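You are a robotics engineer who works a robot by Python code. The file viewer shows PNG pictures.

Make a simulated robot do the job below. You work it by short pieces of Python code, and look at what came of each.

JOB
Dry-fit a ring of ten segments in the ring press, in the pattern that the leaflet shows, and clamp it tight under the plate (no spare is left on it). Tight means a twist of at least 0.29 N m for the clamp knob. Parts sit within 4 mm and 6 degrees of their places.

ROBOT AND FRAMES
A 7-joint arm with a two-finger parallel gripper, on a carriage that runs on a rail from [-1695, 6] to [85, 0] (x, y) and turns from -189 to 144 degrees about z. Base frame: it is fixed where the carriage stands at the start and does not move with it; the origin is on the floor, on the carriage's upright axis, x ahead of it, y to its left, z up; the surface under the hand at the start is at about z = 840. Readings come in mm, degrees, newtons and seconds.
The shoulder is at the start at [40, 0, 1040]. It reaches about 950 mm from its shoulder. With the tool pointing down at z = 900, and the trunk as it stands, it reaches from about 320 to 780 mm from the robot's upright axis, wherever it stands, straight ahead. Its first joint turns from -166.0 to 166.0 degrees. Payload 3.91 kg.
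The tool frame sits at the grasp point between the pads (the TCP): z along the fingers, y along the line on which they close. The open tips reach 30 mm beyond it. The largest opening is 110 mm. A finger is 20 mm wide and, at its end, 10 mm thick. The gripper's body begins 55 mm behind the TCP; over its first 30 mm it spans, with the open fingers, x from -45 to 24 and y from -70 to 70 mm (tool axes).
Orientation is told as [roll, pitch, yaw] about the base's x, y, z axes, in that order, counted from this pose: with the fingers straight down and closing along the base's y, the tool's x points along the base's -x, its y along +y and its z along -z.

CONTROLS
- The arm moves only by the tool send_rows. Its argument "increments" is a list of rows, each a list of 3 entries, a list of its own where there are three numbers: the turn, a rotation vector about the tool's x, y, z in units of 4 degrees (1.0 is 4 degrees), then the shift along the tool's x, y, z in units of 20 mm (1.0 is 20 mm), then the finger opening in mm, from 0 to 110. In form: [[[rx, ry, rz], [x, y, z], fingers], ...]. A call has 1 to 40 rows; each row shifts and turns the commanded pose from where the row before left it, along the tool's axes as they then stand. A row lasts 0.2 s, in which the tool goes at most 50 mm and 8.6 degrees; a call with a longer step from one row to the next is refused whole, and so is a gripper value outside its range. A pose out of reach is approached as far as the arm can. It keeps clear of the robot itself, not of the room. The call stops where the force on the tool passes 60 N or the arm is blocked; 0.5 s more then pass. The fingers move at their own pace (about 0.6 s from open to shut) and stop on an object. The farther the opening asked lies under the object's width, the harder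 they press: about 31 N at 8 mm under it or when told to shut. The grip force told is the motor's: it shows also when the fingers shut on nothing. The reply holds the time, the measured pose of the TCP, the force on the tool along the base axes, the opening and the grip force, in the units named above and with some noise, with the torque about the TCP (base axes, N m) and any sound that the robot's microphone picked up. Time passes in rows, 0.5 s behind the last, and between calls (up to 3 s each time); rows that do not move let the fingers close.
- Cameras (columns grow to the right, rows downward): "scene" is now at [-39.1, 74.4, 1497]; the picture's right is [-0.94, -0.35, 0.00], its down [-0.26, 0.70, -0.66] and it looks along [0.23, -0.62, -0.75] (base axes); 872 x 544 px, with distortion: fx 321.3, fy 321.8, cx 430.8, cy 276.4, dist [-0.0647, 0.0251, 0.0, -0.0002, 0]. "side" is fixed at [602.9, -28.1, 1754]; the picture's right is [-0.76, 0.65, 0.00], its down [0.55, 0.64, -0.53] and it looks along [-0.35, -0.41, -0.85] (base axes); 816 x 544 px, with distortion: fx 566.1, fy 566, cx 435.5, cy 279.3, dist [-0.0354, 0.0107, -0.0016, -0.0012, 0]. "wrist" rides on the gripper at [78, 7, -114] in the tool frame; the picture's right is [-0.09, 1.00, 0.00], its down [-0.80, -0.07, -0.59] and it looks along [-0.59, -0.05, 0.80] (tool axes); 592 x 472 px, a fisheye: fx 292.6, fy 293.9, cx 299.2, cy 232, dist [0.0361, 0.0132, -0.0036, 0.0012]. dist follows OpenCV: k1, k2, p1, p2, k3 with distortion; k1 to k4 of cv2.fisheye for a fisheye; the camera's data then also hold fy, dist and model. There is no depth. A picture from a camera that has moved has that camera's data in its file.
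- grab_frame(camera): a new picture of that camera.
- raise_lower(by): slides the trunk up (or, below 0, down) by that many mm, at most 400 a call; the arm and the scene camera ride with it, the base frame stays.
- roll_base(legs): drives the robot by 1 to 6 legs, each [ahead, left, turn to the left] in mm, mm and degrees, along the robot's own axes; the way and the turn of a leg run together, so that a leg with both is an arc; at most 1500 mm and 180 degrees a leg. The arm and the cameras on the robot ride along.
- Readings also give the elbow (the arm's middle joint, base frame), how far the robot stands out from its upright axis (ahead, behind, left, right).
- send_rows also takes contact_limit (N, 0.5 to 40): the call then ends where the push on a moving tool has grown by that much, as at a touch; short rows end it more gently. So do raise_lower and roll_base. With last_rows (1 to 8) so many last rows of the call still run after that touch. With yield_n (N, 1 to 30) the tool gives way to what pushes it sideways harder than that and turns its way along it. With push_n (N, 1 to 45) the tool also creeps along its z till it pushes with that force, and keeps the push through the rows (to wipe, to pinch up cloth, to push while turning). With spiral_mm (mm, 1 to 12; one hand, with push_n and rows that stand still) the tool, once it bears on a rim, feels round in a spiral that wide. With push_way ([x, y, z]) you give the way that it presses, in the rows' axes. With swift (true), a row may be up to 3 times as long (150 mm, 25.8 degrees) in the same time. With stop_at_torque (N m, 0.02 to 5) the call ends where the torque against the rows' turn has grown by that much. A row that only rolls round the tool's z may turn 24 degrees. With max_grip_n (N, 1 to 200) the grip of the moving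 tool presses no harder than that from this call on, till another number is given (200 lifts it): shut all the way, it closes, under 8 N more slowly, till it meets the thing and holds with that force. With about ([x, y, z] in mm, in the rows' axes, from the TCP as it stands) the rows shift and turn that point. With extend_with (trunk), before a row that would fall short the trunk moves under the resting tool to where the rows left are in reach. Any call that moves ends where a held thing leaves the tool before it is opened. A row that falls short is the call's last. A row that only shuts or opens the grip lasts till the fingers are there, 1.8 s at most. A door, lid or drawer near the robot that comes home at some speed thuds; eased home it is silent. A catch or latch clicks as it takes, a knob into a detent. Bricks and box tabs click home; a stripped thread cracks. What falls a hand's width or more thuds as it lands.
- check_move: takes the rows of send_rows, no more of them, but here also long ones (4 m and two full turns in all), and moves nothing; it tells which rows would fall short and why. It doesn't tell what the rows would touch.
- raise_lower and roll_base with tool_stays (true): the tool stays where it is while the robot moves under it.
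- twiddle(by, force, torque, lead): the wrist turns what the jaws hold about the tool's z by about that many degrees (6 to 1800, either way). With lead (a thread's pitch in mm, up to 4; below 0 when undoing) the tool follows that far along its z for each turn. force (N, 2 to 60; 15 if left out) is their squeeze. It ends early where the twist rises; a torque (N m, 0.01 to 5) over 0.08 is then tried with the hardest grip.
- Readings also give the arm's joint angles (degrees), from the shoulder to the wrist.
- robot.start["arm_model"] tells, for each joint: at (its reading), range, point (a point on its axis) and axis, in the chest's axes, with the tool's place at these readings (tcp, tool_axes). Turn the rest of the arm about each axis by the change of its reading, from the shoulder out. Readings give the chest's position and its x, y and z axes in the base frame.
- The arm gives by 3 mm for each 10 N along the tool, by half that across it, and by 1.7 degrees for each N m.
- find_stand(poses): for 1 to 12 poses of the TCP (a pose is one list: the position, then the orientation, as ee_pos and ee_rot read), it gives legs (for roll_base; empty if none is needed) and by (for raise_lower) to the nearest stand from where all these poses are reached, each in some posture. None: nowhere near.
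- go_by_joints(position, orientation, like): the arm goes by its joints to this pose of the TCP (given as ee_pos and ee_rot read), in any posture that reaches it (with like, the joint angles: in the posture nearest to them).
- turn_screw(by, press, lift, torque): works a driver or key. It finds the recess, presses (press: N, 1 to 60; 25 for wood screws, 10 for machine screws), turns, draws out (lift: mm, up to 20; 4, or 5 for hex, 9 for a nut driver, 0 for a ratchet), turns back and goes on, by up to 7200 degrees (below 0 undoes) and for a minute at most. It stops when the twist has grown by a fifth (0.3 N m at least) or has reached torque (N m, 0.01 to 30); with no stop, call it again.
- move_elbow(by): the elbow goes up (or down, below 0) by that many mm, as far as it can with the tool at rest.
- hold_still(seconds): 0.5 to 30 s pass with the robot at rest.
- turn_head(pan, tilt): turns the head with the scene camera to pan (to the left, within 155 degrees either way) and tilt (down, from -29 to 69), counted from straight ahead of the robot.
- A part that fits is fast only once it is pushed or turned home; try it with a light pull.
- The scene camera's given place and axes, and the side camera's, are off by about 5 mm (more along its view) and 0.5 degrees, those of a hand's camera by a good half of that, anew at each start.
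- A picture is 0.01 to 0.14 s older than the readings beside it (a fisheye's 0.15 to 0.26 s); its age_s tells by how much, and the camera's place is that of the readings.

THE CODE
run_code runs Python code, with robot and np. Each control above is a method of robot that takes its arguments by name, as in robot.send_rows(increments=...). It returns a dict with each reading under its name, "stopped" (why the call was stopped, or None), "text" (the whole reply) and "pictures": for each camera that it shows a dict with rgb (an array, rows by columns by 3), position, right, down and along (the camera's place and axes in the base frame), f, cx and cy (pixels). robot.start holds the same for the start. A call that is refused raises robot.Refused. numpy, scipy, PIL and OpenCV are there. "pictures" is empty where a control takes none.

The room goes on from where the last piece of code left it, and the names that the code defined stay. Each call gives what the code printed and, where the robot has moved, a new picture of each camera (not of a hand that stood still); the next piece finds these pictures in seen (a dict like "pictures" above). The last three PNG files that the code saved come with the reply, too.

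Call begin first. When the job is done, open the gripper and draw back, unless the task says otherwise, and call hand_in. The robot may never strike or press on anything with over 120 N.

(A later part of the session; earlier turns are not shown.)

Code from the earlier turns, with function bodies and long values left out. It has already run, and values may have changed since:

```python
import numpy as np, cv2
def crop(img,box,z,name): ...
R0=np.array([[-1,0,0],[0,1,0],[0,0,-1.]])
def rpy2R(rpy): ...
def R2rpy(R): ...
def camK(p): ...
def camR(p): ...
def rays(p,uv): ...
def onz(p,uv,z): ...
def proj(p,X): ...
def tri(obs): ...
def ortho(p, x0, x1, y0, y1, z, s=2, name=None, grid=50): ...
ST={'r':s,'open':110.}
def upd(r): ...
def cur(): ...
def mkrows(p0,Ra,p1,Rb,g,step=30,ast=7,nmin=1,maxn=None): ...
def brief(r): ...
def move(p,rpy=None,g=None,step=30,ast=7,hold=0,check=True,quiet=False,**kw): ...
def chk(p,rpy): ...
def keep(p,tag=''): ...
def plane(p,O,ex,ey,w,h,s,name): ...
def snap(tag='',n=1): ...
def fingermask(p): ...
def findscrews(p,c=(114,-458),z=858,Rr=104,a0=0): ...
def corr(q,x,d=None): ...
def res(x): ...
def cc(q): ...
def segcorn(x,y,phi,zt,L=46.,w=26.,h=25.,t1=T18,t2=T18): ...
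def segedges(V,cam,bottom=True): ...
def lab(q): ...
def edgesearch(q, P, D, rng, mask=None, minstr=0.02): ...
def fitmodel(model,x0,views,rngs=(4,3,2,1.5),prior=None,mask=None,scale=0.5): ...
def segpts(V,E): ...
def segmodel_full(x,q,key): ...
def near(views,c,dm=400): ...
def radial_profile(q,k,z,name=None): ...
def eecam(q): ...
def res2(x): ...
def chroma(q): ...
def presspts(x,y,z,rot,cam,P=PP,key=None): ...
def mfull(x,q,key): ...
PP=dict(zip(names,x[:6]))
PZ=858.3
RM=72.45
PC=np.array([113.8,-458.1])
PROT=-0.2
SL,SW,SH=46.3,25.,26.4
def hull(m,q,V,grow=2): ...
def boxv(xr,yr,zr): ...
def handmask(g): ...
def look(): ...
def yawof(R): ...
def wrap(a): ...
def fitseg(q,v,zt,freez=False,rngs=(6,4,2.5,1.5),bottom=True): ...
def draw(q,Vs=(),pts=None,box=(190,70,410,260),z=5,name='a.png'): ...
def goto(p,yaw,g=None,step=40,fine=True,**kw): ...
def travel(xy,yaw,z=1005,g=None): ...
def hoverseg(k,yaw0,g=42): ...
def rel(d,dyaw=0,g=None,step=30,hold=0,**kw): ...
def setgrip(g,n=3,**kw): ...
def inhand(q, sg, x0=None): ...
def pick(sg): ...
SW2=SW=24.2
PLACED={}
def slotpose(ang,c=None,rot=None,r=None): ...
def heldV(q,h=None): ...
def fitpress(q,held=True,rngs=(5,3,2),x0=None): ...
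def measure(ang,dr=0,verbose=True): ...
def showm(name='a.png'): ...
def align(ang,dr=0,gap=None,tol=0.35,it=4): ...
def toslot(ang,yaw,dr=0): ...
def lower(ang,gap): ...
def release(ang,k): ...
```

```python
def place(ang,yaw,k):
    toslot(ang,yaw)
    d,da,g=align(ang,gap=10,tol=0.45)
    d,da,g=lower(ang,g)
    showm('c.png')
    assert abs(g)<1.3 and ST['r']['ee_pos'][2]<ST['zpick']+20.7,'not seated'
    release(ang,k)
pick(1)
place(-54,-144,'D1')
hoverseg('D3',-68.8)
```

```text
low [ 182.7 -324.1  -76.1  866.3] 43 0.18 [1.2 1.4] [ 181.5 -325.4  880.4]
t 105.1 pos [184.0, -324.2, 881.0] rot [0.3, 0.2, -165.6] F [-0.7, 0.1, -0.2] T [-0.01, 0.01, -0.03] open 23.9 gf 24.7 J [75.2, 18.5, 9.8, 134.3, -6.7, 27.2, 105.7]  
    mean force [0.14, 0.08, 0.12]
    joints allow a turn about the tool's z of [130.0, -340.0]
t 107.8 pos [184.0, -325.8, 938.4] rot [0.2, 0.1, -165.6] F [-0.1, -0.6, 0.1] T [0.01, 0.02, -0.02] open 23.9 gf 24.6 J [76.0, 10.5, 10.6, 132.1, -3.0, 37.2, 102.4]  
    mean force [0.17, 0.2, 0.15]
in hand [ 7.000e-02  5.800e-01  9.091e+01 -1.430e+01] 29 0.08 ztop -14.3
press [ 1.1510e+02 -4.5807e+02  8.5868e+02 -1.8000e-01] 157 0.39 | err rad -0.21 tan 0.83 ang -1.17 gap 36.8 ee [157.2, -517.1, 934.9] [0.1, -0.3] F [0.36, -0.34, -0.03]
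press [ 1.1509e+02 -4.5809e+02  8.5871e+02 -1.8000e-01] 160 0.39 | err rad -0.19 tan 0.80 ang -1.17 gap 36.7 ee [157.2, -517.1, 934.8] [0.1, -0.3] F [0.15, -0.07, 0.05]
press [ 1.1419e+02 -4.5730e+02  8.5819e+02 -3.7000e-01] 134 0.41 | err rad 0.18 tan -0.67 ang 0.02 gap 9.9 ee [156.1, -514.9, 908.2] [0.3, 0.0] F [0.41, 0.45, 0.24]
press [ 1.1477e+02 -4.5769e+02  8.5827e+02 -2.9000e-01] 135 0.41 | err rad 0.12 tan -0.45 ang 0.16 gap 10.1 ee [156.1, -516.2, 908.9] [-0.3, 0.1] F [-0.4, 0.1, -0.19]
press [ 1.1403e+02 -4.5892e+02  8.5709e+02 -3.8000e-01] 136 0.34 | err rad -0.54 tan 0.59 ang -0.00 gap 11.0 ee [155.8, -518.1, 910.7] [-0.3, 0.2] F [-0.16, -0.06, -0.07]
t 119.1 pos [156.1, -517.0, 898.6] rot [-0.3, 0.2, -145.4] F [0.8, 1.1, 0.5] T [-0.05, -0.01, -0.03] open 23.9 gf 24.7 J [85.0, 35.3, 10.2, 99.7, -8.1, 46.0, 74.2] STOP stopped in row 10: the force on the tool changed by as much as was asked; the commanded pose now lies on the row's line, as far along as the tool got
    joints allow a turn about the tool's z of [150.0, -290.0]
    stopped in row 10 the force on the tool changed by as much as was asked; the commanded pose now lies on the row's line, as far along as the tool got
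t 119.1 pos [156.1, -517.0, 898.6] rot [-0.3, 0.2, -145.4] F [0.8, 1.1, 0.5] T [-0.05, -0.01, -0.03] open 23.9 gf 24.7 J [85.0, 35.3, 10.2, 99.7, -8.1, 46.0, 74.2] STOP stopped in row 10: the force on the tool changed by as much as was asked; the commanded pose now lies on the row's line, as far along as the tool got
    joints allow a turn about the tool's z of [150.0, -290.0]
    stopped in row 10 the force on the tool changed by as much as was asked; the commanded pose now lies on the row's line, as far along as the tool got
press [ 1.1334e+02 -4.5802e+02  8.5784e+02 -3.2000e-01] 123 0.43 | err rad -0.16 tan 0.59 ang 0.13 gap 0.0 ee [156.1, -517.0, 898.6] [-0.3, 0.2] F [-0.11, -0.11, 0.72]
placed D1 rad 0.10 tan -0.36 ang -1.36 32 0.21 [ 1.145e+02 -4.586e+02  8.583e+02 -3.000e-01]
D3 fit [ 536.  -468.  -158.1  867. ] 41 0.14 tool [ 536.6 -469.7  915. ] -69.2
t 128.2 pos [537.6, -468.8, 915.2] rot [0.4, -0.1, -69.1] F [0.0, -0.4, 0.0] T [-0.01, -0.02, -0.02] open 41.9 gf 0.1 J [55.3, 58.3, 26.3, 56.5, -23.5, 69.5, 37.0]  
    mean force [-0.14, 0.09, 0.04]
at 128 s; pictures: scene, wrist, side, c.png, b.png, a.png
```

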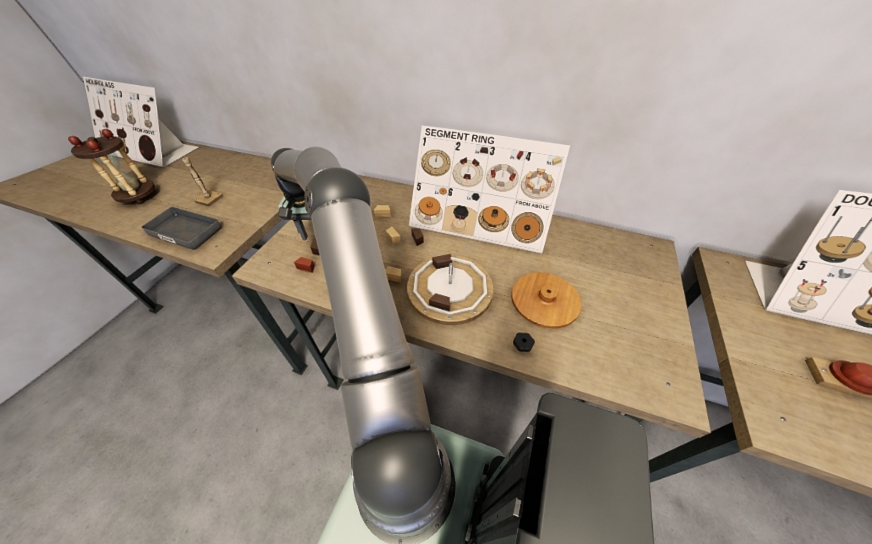

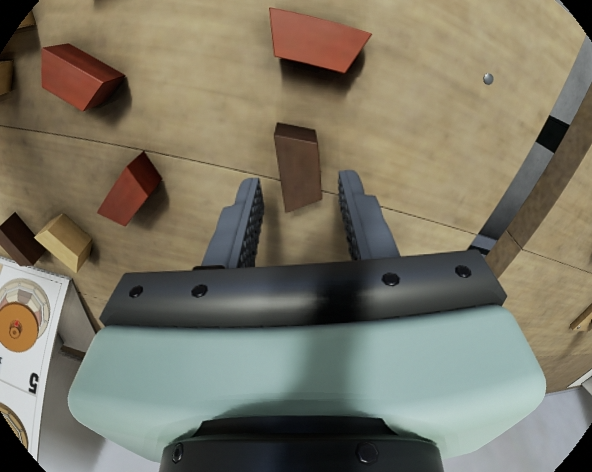

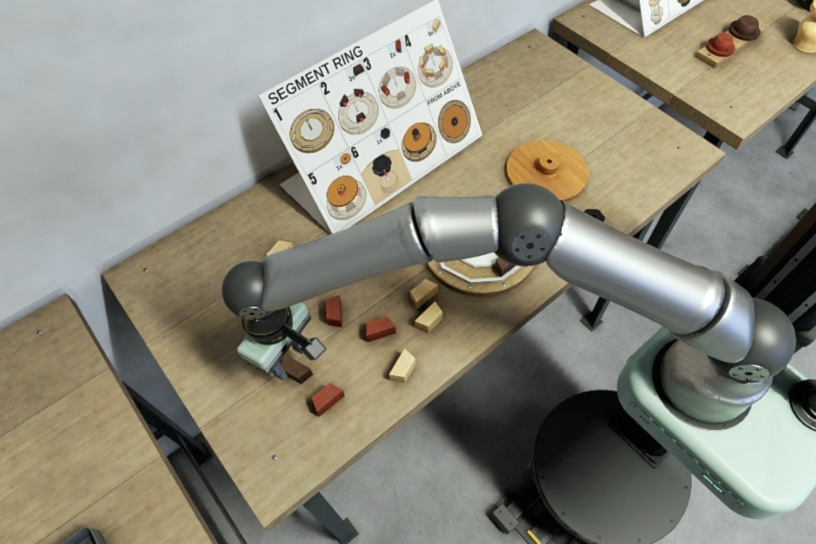

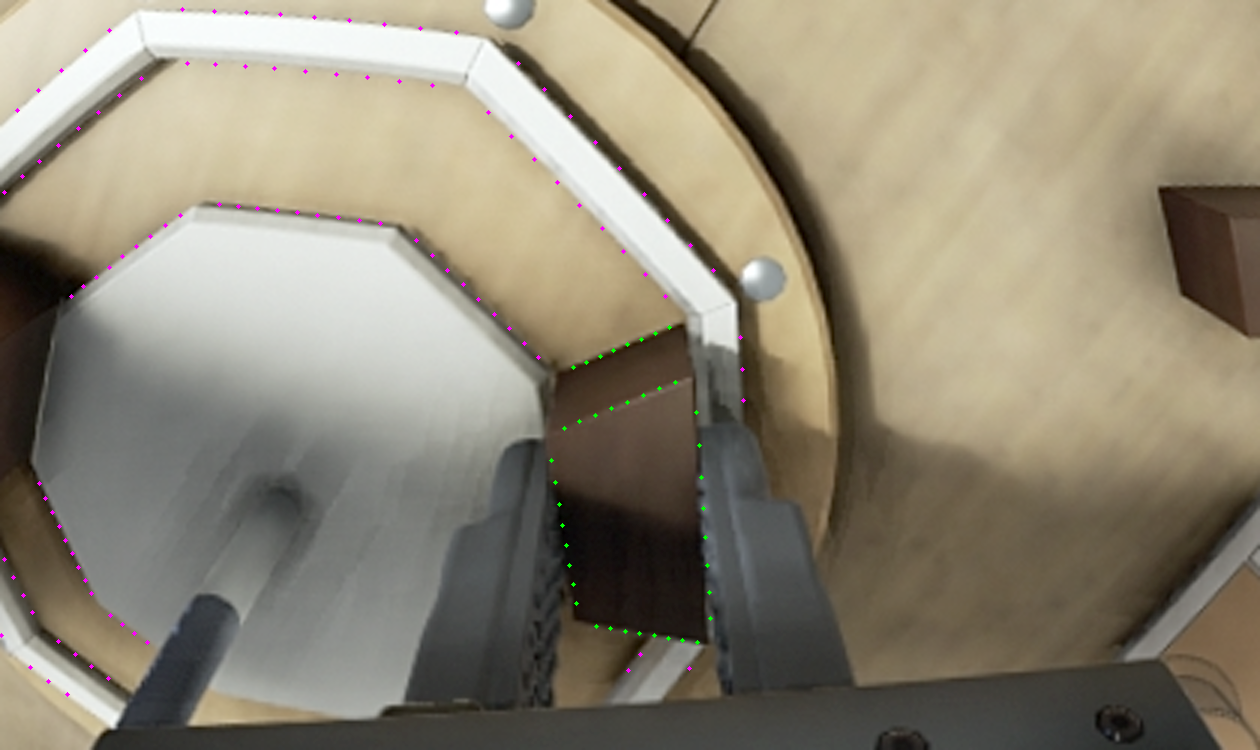

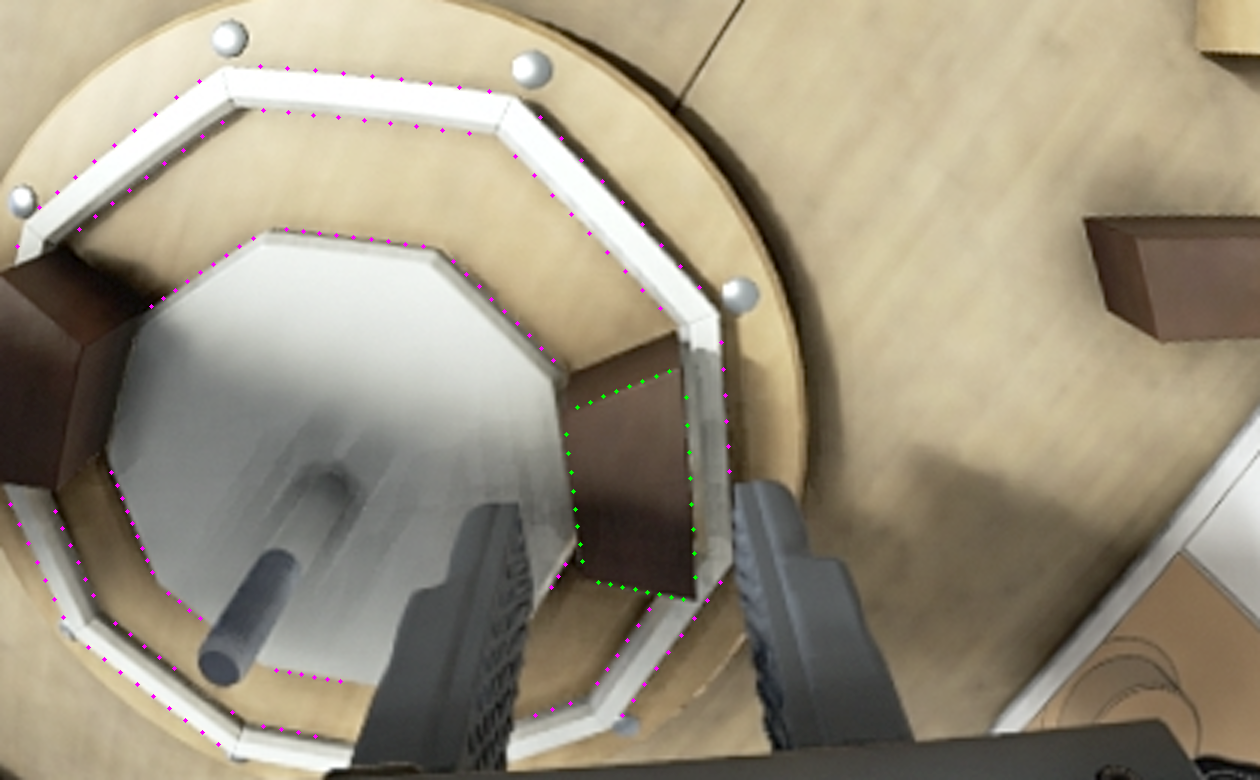

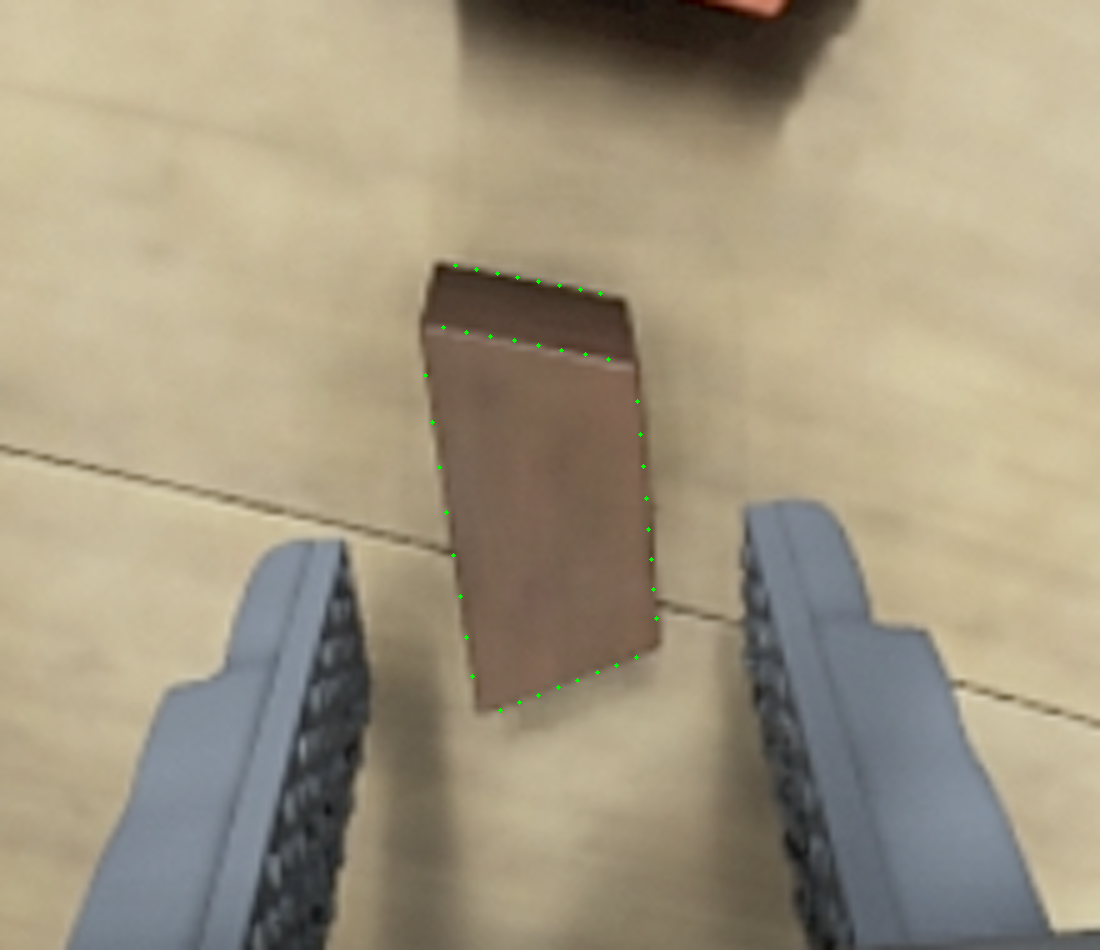

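```python
_inhand=inhand
def inhand(q,sg,x0=None):
    v,n,e,o=_inhand(q,sg,x0);print('raw',np.round(v,2));v=v.copy();v[2]=90*sg+0.3*(v[2]-90*sg);return v,n,e,o
np.set_printoptions(suppress=True)
def brief(r):
    print('t',r.get('t'),'pos',r['ee_pos'],'rot',r['ee_rot'],'F',r.get('mean force',r['force']),'T',r['torque'],'open',r['opening'],'gf',r['grasp_force'],'J7',r['joint angles'][6],('STOP '+r['stopped'][:60]) if r['stopped'] else '')
    for k in r:
        if k not in ('stopped','text','t','ee_pos','ee_rot','force','torque','opening','grasp_force','joint angles','elbow','trunk travel left (down, up)','robot x, y, heading','stands out','chest position','chest axes','head pan, tilt','pictures','mean force',"joints allow a turn about the tool's z of") and not k.startswith('stopped'): print('   ',k,r[k])
pick(-1)
place(-126,-36,'D3')
hoverseg('R1',-20.2)
```

```text
low [ 537.  -467.  -158.3  866. ] 42 0.18 [ 1.  -0.4] [ 536.  -466.6  880.2]
t 132.9 pos [537.0, -468.3, 880.6] rot [0.1, 0.1, -68.0] F [0.33, 0.05, -0.21] T [-0.01, 0.0, 0.05] open 24.0 gf 24.8 J7 36.3 
t 135.5 pos [537.2, -467.9, 940.5] rot [0.1, 0.1, -68.0] F [0.17, 0.07, -0.35] T [-0.04, 0.02, 0.0] open 24.0 gf 24.4 J7 35.8 
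raw [ -0.64  -0.15 -89.96 -14.54]
in hand [ -0.64  -0.15 -89.99 -14.54] 30 0.13 ztop -13.9
press [ 114.36 -458.82  857.46   -0.11] 160 0.26 | err rad 0.15 tan -0.25 ang 0.07 gap 37.5 ee [71.4, -516.4, 936.8] [-0.3, -0.1] F [0.17, 0.19, -0.54]
press [ 114.48 -458.83  857.4    -0.11] 159 0.25 | err rad 0.17 tan -0.21 ang 0.07 gap 37.5 ee [71.4, -516.4, 936.7] [-0.3, -0.1] F [0.14, 0.03, -0.32]
press [ 114.17 -458.01  858.04   -0.14] 138 0.19 | err rad 0.07 tan -0.46 ang 0.02 gap 8.7 ee [71.4, -517.5, 908.2] [-0.2, -0.1] F [0.13, 0.18, -0.6]
press [ 113.36 -458.2   858.08   -0.16] 140 0.21 | err rad -0.74 tan 0.19 ang 0.03 gap 10.5 ee [70.5, -516.2, 909.3] [0.0, 0.2] F [0.24, -0.02, -0.31]
press [ 114.04 -458.29  857.11   -0.16] 141 0.24 | err rad 0.63 tan 0.43 ang 0.05 gap 10.4 ee [70.9, -515.7, 909.6] [0.6, -0.1] F [-0.05, -0.24, -0.05]
t 147.7 pos [71.7, -516.4, 899.9] rot [0.5, -0.1, -36.2] F [-0.3, 0.3, 0.2] T [0.01, 0.02, 0.04] open 24.0 gf 24.4 J7 -31.2 STOP stopped in row 9: the force on the tool changed by as much a
t 147.7 pos [71.7, -516.4, 899.9] rot [0.5, -0.1, -36.2] F [-0.3, 0.3, 0.2] T [0.01, 0.02, 0.04] open 24.0 gf 24.4 J7 -31.2 STOP stopped in row 9: the force on the tool changed by as much a
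press [ 112.73 -458.06  857.69   -0.26] 130 0.19 | err rad 0.65 tan 0.04 ang -0.05 gap 0.7 ee [71.7, -516.4, 899.9] [0.5, -0.1] F [-0.24, -0.22, 0.29]
placed D3 rad -0.34 tan 0.13 ang -0.00 39 0.22 [ 113.7 -459.9  858.    -0.1]
R1 fit [ 377.3 -438.    68.9  866.2] 44 0.21 tool [ 376.6 -439.   915.7] -20.1
t 156.2 pos [376.4, -437.6, 917.3] rot [0.0, -0.4, -20.0] F [0.0, -0.48, 0.17] T [-0.01, 0.0, 0.0] open 42.1 gf 0.0 J7 -11.3
at 156 s; pictures: scene, wrist, side, c.png, b.png, a.png
```

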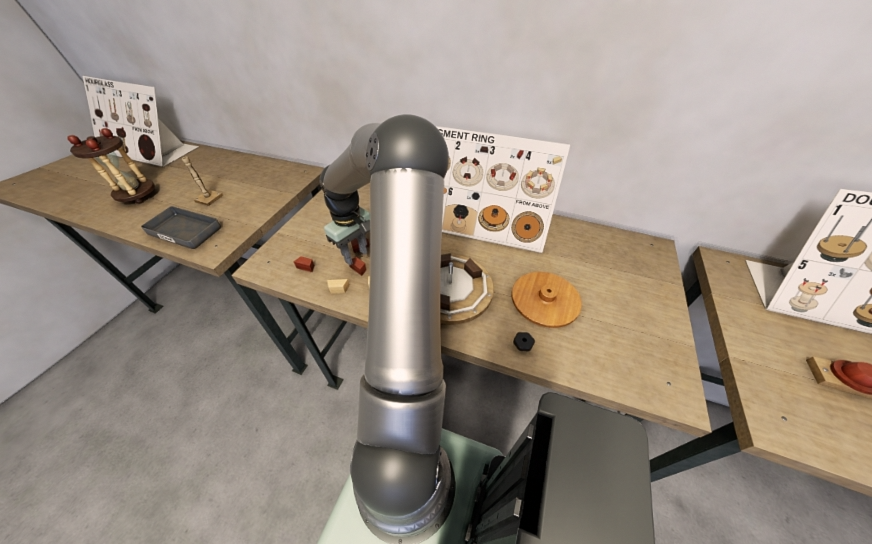

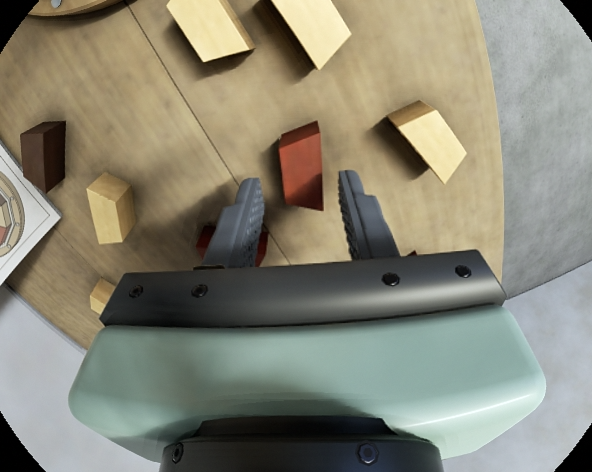

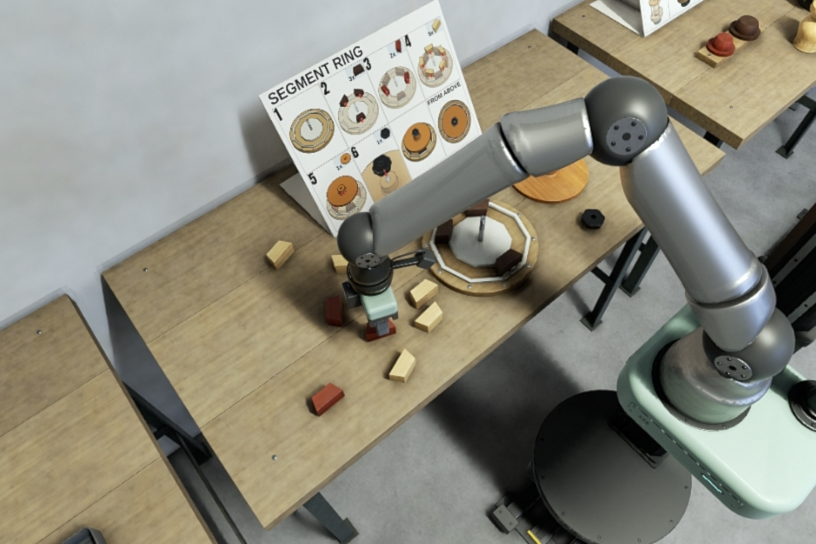

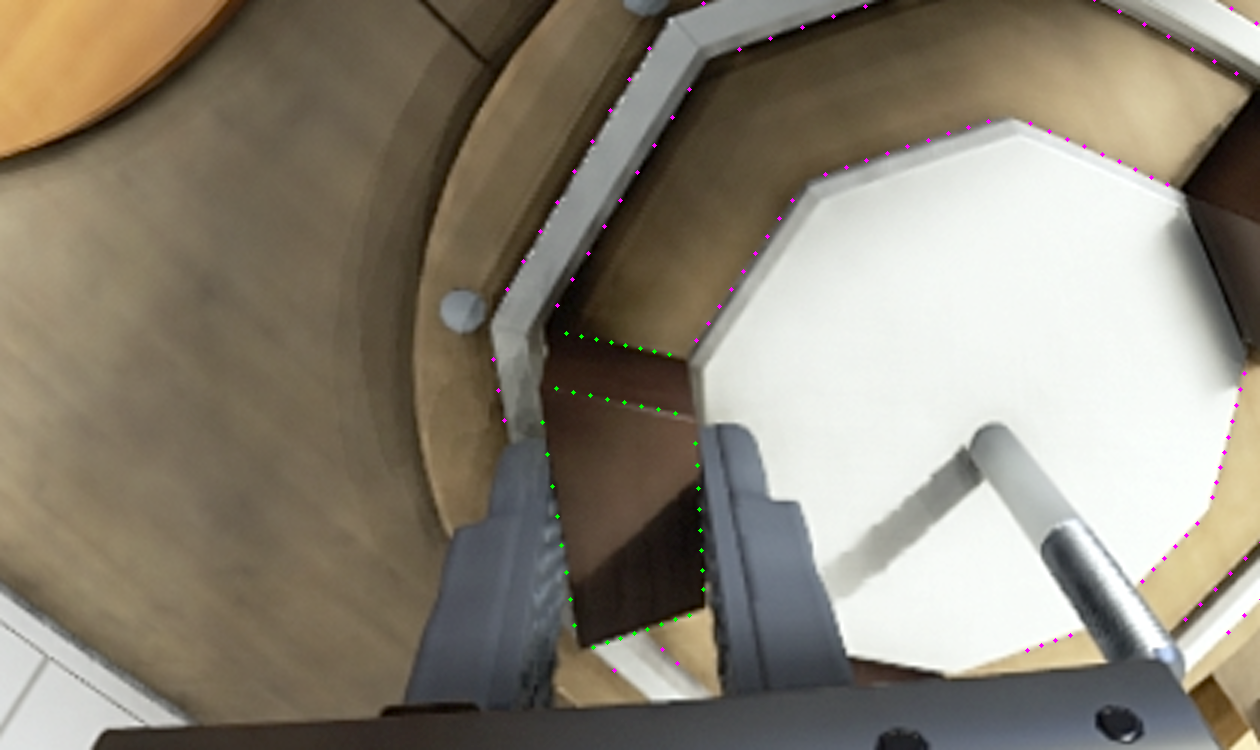

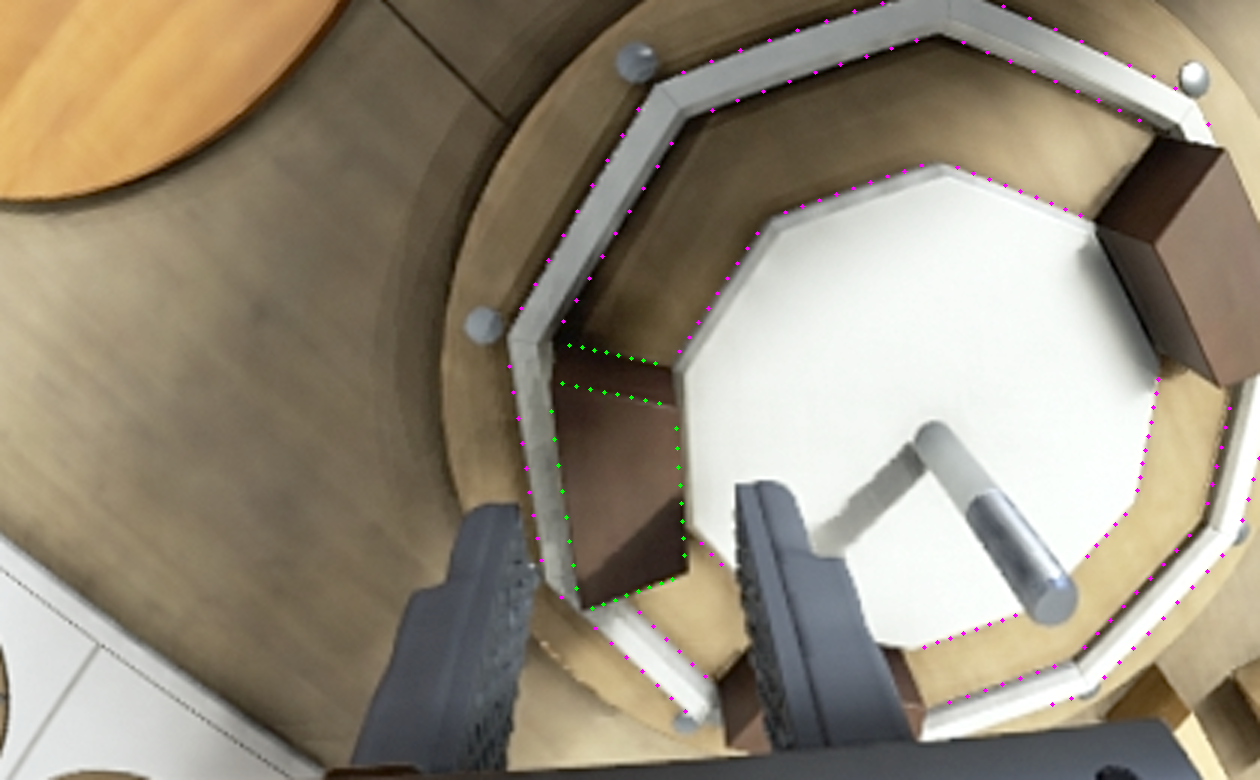

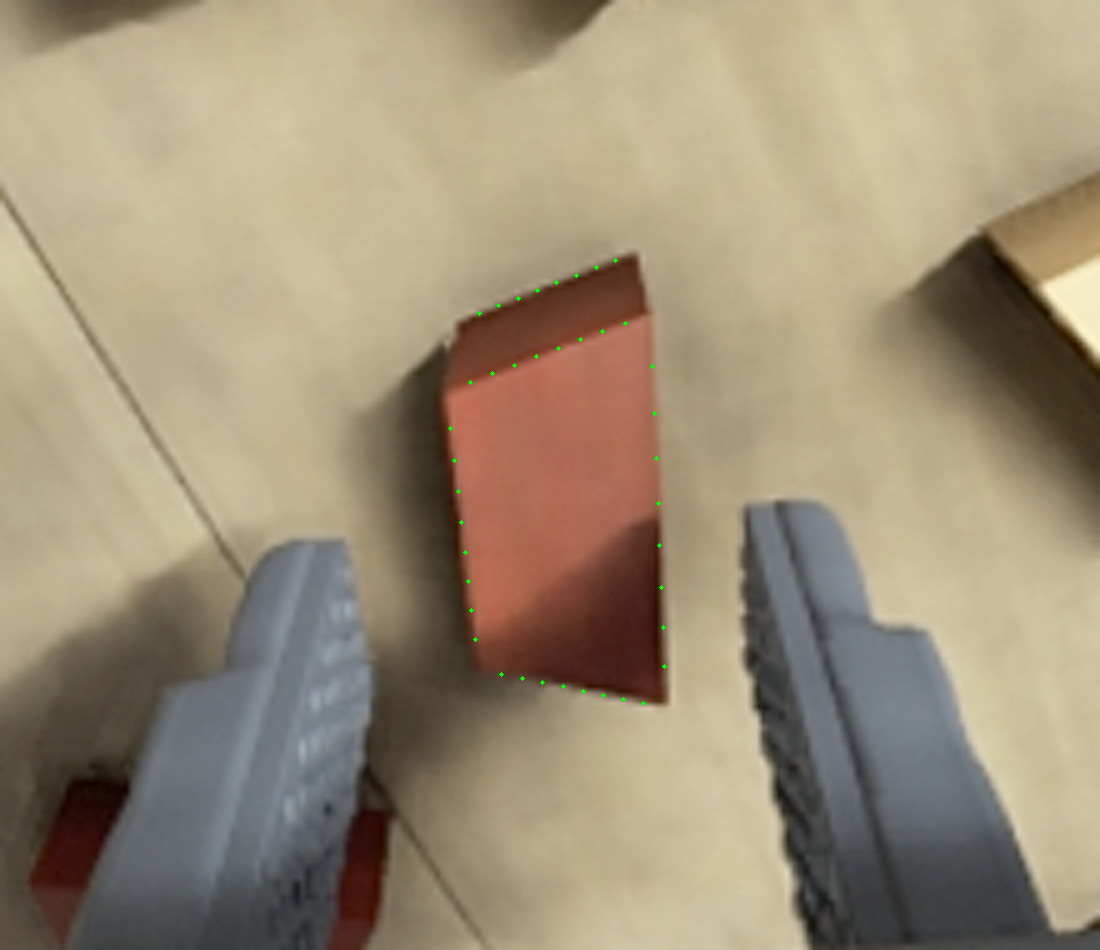

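```python
def align(ang,dr=0,gap=None,tol=0.35,it=4):
    for i in range(it):
        d,da,g=measure(ang,dr)
        dz=0 if gap is None else gap-g
        if np.linalg.norm(d)<tol and abs(da)<0.4 and abs(dz)<1.2: break
        assert np.linalg.norm(d)<8
        if i<it-1: rel([*d,dz],da if abs(da)>0.25 else 0,step=10)
    return d,da,g
pick(1)
place(18,-72,'R1')
hoverseg('R3',-123.2)
```

```text
low [ 377.4 -438.7   69.6  866.2] 42 0.22 [ 0.1 -1. ] [ 377.3 -437.7  882.4]
t 161.0 pos [378.1, -437.2, 882.0] rot [0.2, 0.0, -21.4] F [0.03, 0.08, 0.27] T [-0.01, 0.0, -0.01] open 24.0 gf 24.3 J7 -8.9 
t 163.7 pos [377.2, -438.2, 940.3] rot [0.2, 0.0, -21.4] F [-0.12, 0.3, -0.7] T [0.01, 0.0, -0.02] open 24.0 gf 24.1 J7 -11.0 
raw [ -0.52   0.54  90.54 -15.6 ]
in hand [ -0.52   0.54  90.16 -15.6 ] 29 0.16 ztop -15.6
press [ 113.58 -457.87  858.62   -0.36] 142 0.27 | err rad 0.07 tan -0.24 ang -0.58 gap 35.6 ee [181.5, -435.1, 935.5] [0.2, 0.0] F [0.18, 0.19, -0.21]
press [ 113.58 -457.89  858.58   -0.34] 142 0.26 | err rad 0.07 tan -0.23 ang -0.57 gap 35.6 ee [181.5, -435.1, 935.5] [0.2, 0.0] F [-0.13, 0.11, -0.53]
press [ 115.09 -457.93  857.86   -0.34] 133 0.31 | err rad -0.21 tan -0.10 ang -0.05 gap 9.9 ee [182.9, -435.2, 910.2] [-0.3, -0.2] F [-0.26, -0.15, 0.11]
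t 172.9 pos [182.2, -436.6, 899.9] rot [-0.3, -0.2, -72.5] F [-0.6, 0.0, -0.3] T [-0.03, -0.01, -0.01] open 24.0 gf 24.4 J7 16.5 STOP stopped in row 9: the force on the tool changed by as much a
t 172.9 pos [182.2, -436.6, 899.9] rot [-0.3, -0.2, -72.5] F [-0.6, 0.0, -0.3] T [-0.03, -0.01, -0.01] open 24.0 gf 24.4 J7 16.5 STOP stopped in row 9: the force on the tool changed by as much a
press [ 114.31 -457.5   858.02   -0.47] 123 0.36 | err rad -0.11 tan 0.20 ang -0.12 gap -0.3 ee [182.2, -436.6, 899.9] [-0.3, -0.2] F [-0.28, -0.15, 0.12]
placed R1 rad -0.47 tan -0.26 ang 0.39 35 0.22 [ 114.5 -458.2  857.1   -0.3]
R3 fit [ 420.4 -519.9  147.   866.2] 44 0.13 tool [ 420.5 -520.8  916. ] -123.1
t 181.7 pos [420.1, -518.8, 914.7] rot [-0.3, 0.2, -123.1] F [-0.16, 0.42, 0.17] T [0.0, -0.04, -0.01] open 42.1 gf 0.0 J7 77.3
at 182 s; pictures: scene, wrist, side, c.png, b.png, a.png
```

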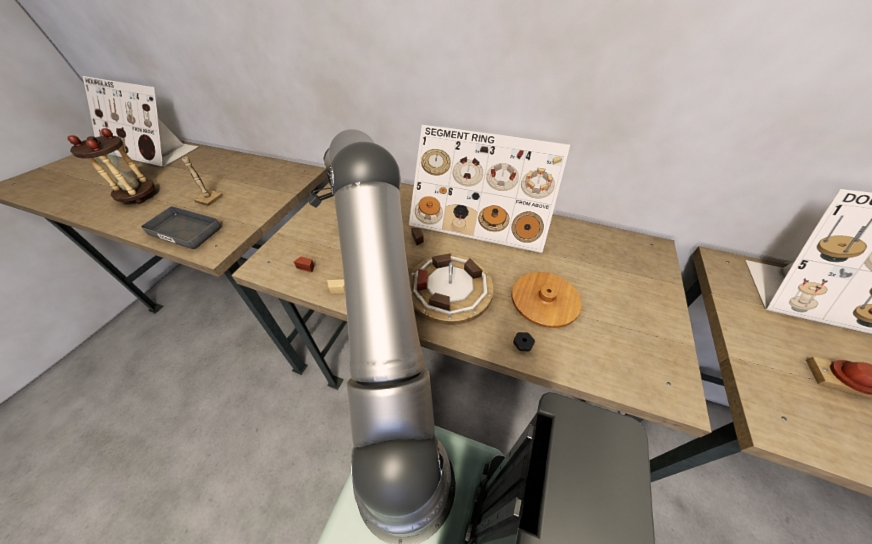

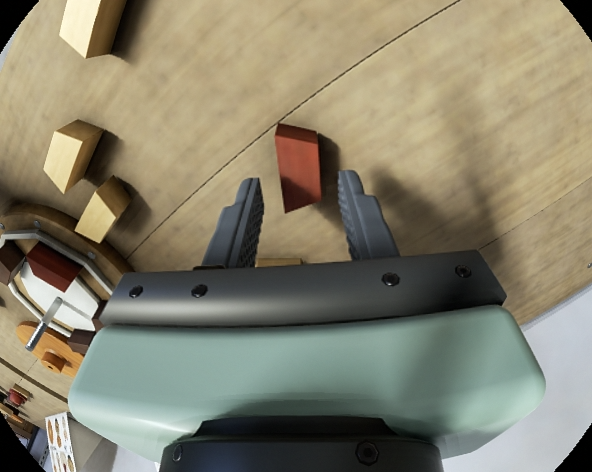

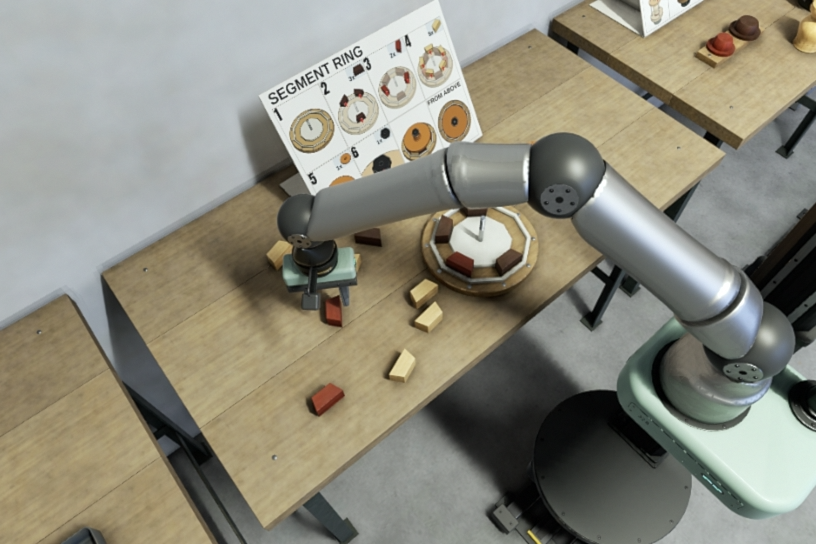

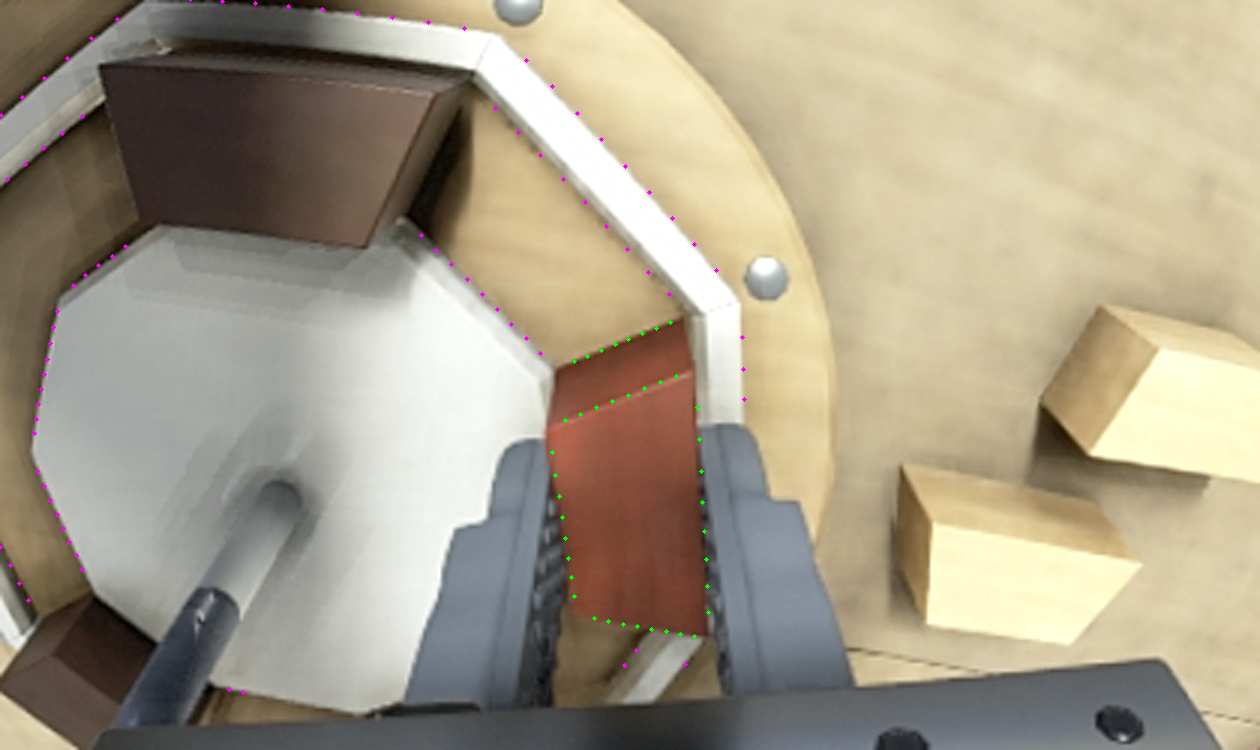

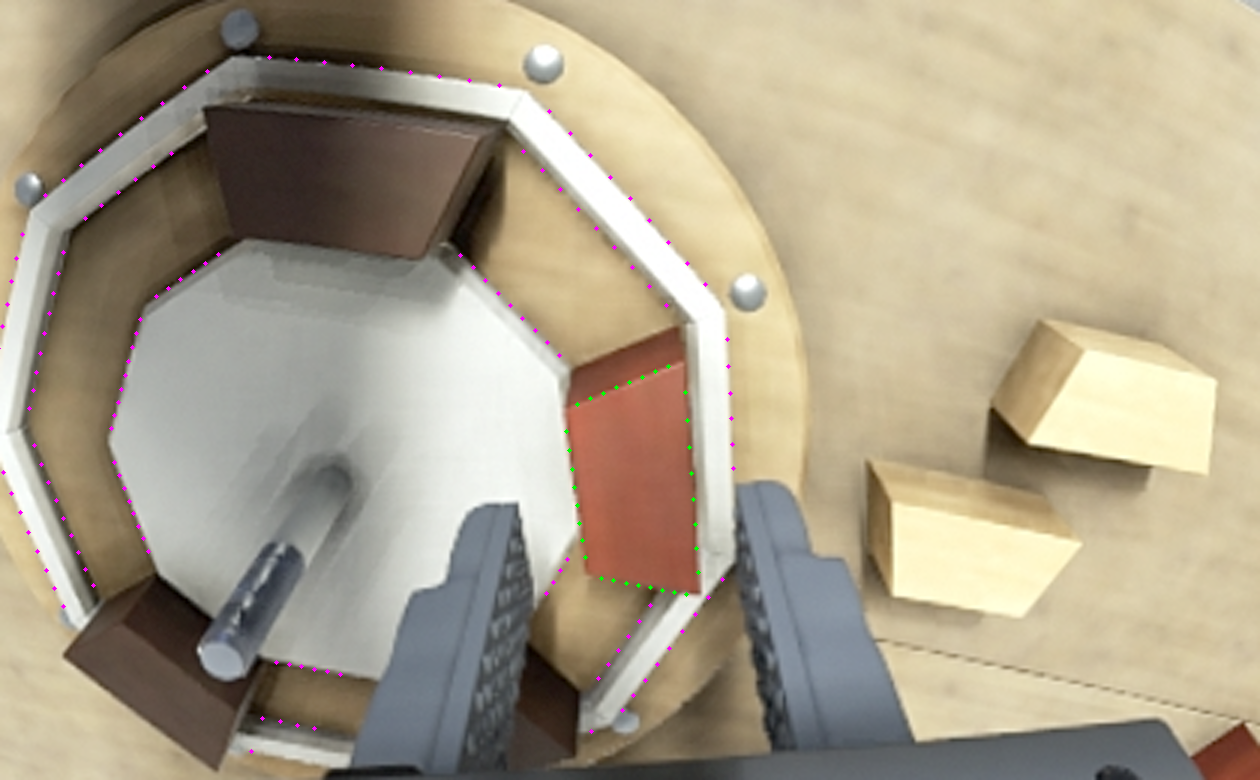

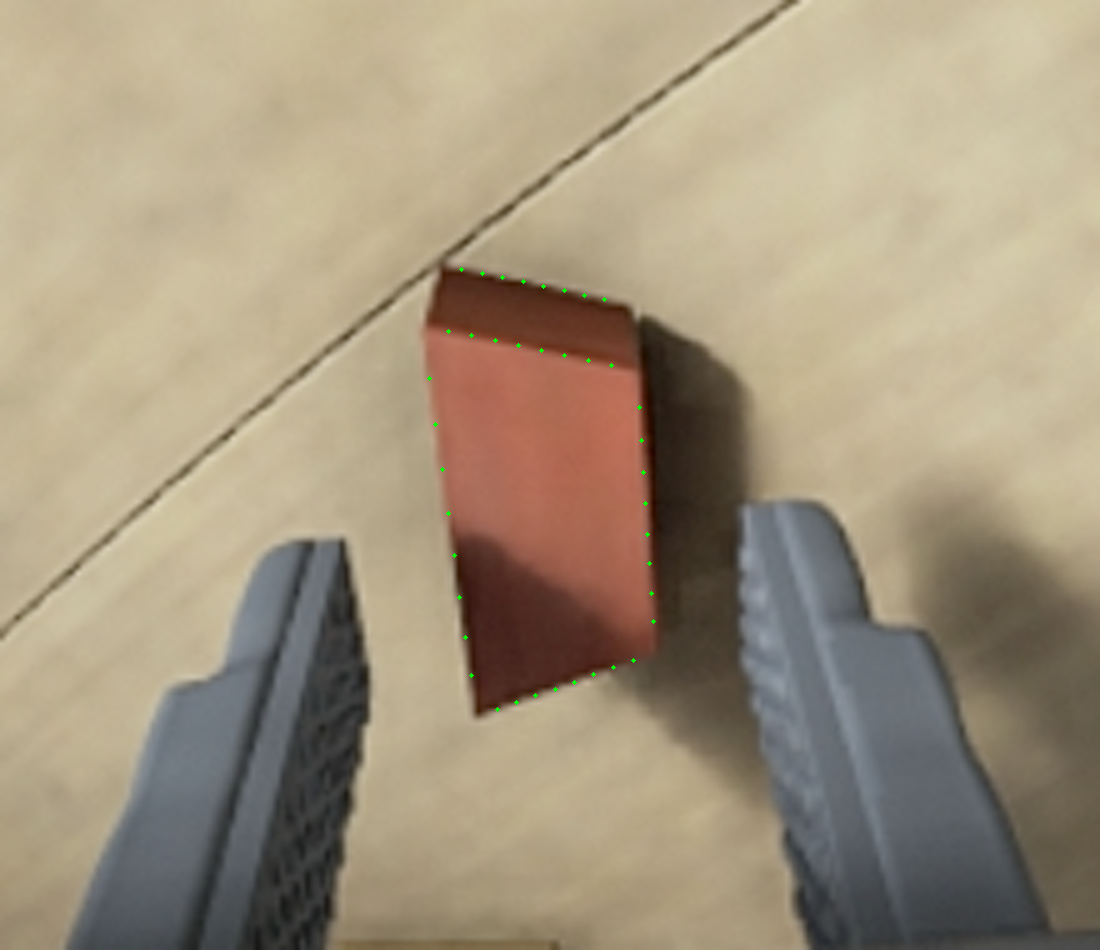

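```python
pick(-1)
place(162,-108,'R3')
def survey(yaw=-90,name='a.png'):
    a=np.radians(yaw);xy=PC+12*np.array([np.cos(a),np.sin(a)])
    travel(xy,yaw,g=100);q=look();x,n,e,P=fitpress(q,held=False);print('press',np.round(x,2),n,round(e,2));Vs=[]
    for ang,k in sorted(PLACED.items()):
        v,n2,e2=fitseg(q,slotpose(ang,x[:2],x[3]),x[2]-0.4+SH,rngs=(3,2,1.5),bottom=False)
        d=v[:2]-slotpose(ang,x[:2],x[3])[:2];a=np.radians(ang);Vs.append(segcorn(*v,SL,SW,SH))
        print(ang,k,'rad %.2f tan %.2f ang %.2f'%(d@[np.cos(a),np.sin(a)],d@[-np.sin(a),np.cos(a)],wrap(v[2]-ang-x[3])),n2,round(e2,2))
    ortho(q,0,230,-573,-343,884.6,4.5,name,grid=0)
survey()
print(robot.find_stand(poses=[[426,-692,882,0,0,-161],[426,-692,1005,0,0,-161]])['text'])
```

```text
low [ 420.3 -516.8  147.2  865.5] 44 0.18 [-0.2 -0.8] [ 420.5 -516.   882. ]
t 185.9 pos [420.2, -516.6, 882.6] rot [0.1, -0.1, -123.0] F [0.13, -0.21, 0.14] T [0.0, 0.01, 0.03] open 24.3 gf 24.8 J7 77.8 
t 188.5 pos [419.5, -517.3, 939.1] rot [0.1, -0.1, -123.0] F [-0.16, -0.03, -0.23] T [0.02, -0.01, -0.01] open 24.3 gf 24.5 J7 77.4 
raw [  1.02  -0.2  -89.77 -16.84]
in hand [  1.02  -0.2  -89.93 -16.84] 30 0.12 ztop -15.7
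press [ 113.28 -458.2   858.63   -0.28] 111 0.23 | err rad -0.95 tan -0.87 ang -0.34 gap 36.5 ee [44.3, -434.8, 938.7] [-0.3, -0.2] F [0.07, 0.21, 0.08]
press [ 113.28 -458.2   858.57   -0.26] 111 0.25 | err rad -0.95 tan -0.87 ang -0.33 gap 36.5 ee [44.3, -434.9, 938.7] [-0.3, -0.2] F [0.45, 0.17, -0.34]
press [ 113.14 -457.85  857.68   -0.18] 97 0.22 | err rad -0.41 tan -0.56 ang -0.33 gap 9.8 ee [46.1, -434.9, 910.3] [-0.3, -0.2] F [-0.06, -0.04, -0.03]
press [ 113.34 -458.13  858.38   -0.28] 98 0.25 | err rad -0.44 tan 0.25 ang 0.20 gap 9.4 ee [46.3, -434.2, 910.1] [-0.2, -0.1] F [-0.43, -0.15, -0.27]
press [ 114.13 -458.29  857.28   -0.21] 98 0.23 | err rad -0.37 tan 0.18 ang 0.15 gap 10.4 ee [45.5, -434.4, 912.4] [-0.2, -0.1] F [0.12, 0.16, -0.32]
t 200.6 pos [45.7, -434.8, 900.8] rot [-0.2, -0.1, -108.4] F [0.6, 0.1, 0.7] T [-0.02, 0.03, 0.0] open 24.3 gf 24.2 J7 27.8 STOP stopped in row 9: the force on the tool changed by as much a
t 200.6 pos [45.7, -434.8, 900.8] rot [-0.2, -0.1, -108.4] F [0.6, 0.1, 0.7] T [-0.02, 0.03, 0.0] open 24.3 gf 24.2 J7 27.8 STOP stopped in row 9: the force on the tool changed by as much a
press [ 114.36 -457.7   857.06   -0.33] 92 0.29 | err rad 0.27 tan 0.13 ang 0.13 gap -0.1 ee [45.8, -434.8, 900.8] [-0.2, -0.1] F [0.18, -0.03, 0.16]
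placed R3 rad -0.38 tan -0.21 ang -0.25 44 0.34 [ 113.9 -458.3  858.7   -0.2]
press [ 112.99 -458.6   858.19   -0.38] 148 0.31
-126 D3 rad -0.93 tan 0.92 ang -0.10 33 0.14
-54 D1 rad -0.66 tan -0.77 ang 0.33 34 0.3
18 R1 rad -0.20 tan 0.17 ang 0.11 35 0.1
90 D2 rad 0.06 tan 0.30 ang -1.24 32 0.25
162 R3 rad -0.47 tan -0.37 ang -0.66 36 0.21
legs: None
by: None
at 206 s; pictures: scene, wrist, side, c.png, b.png, a.png
```

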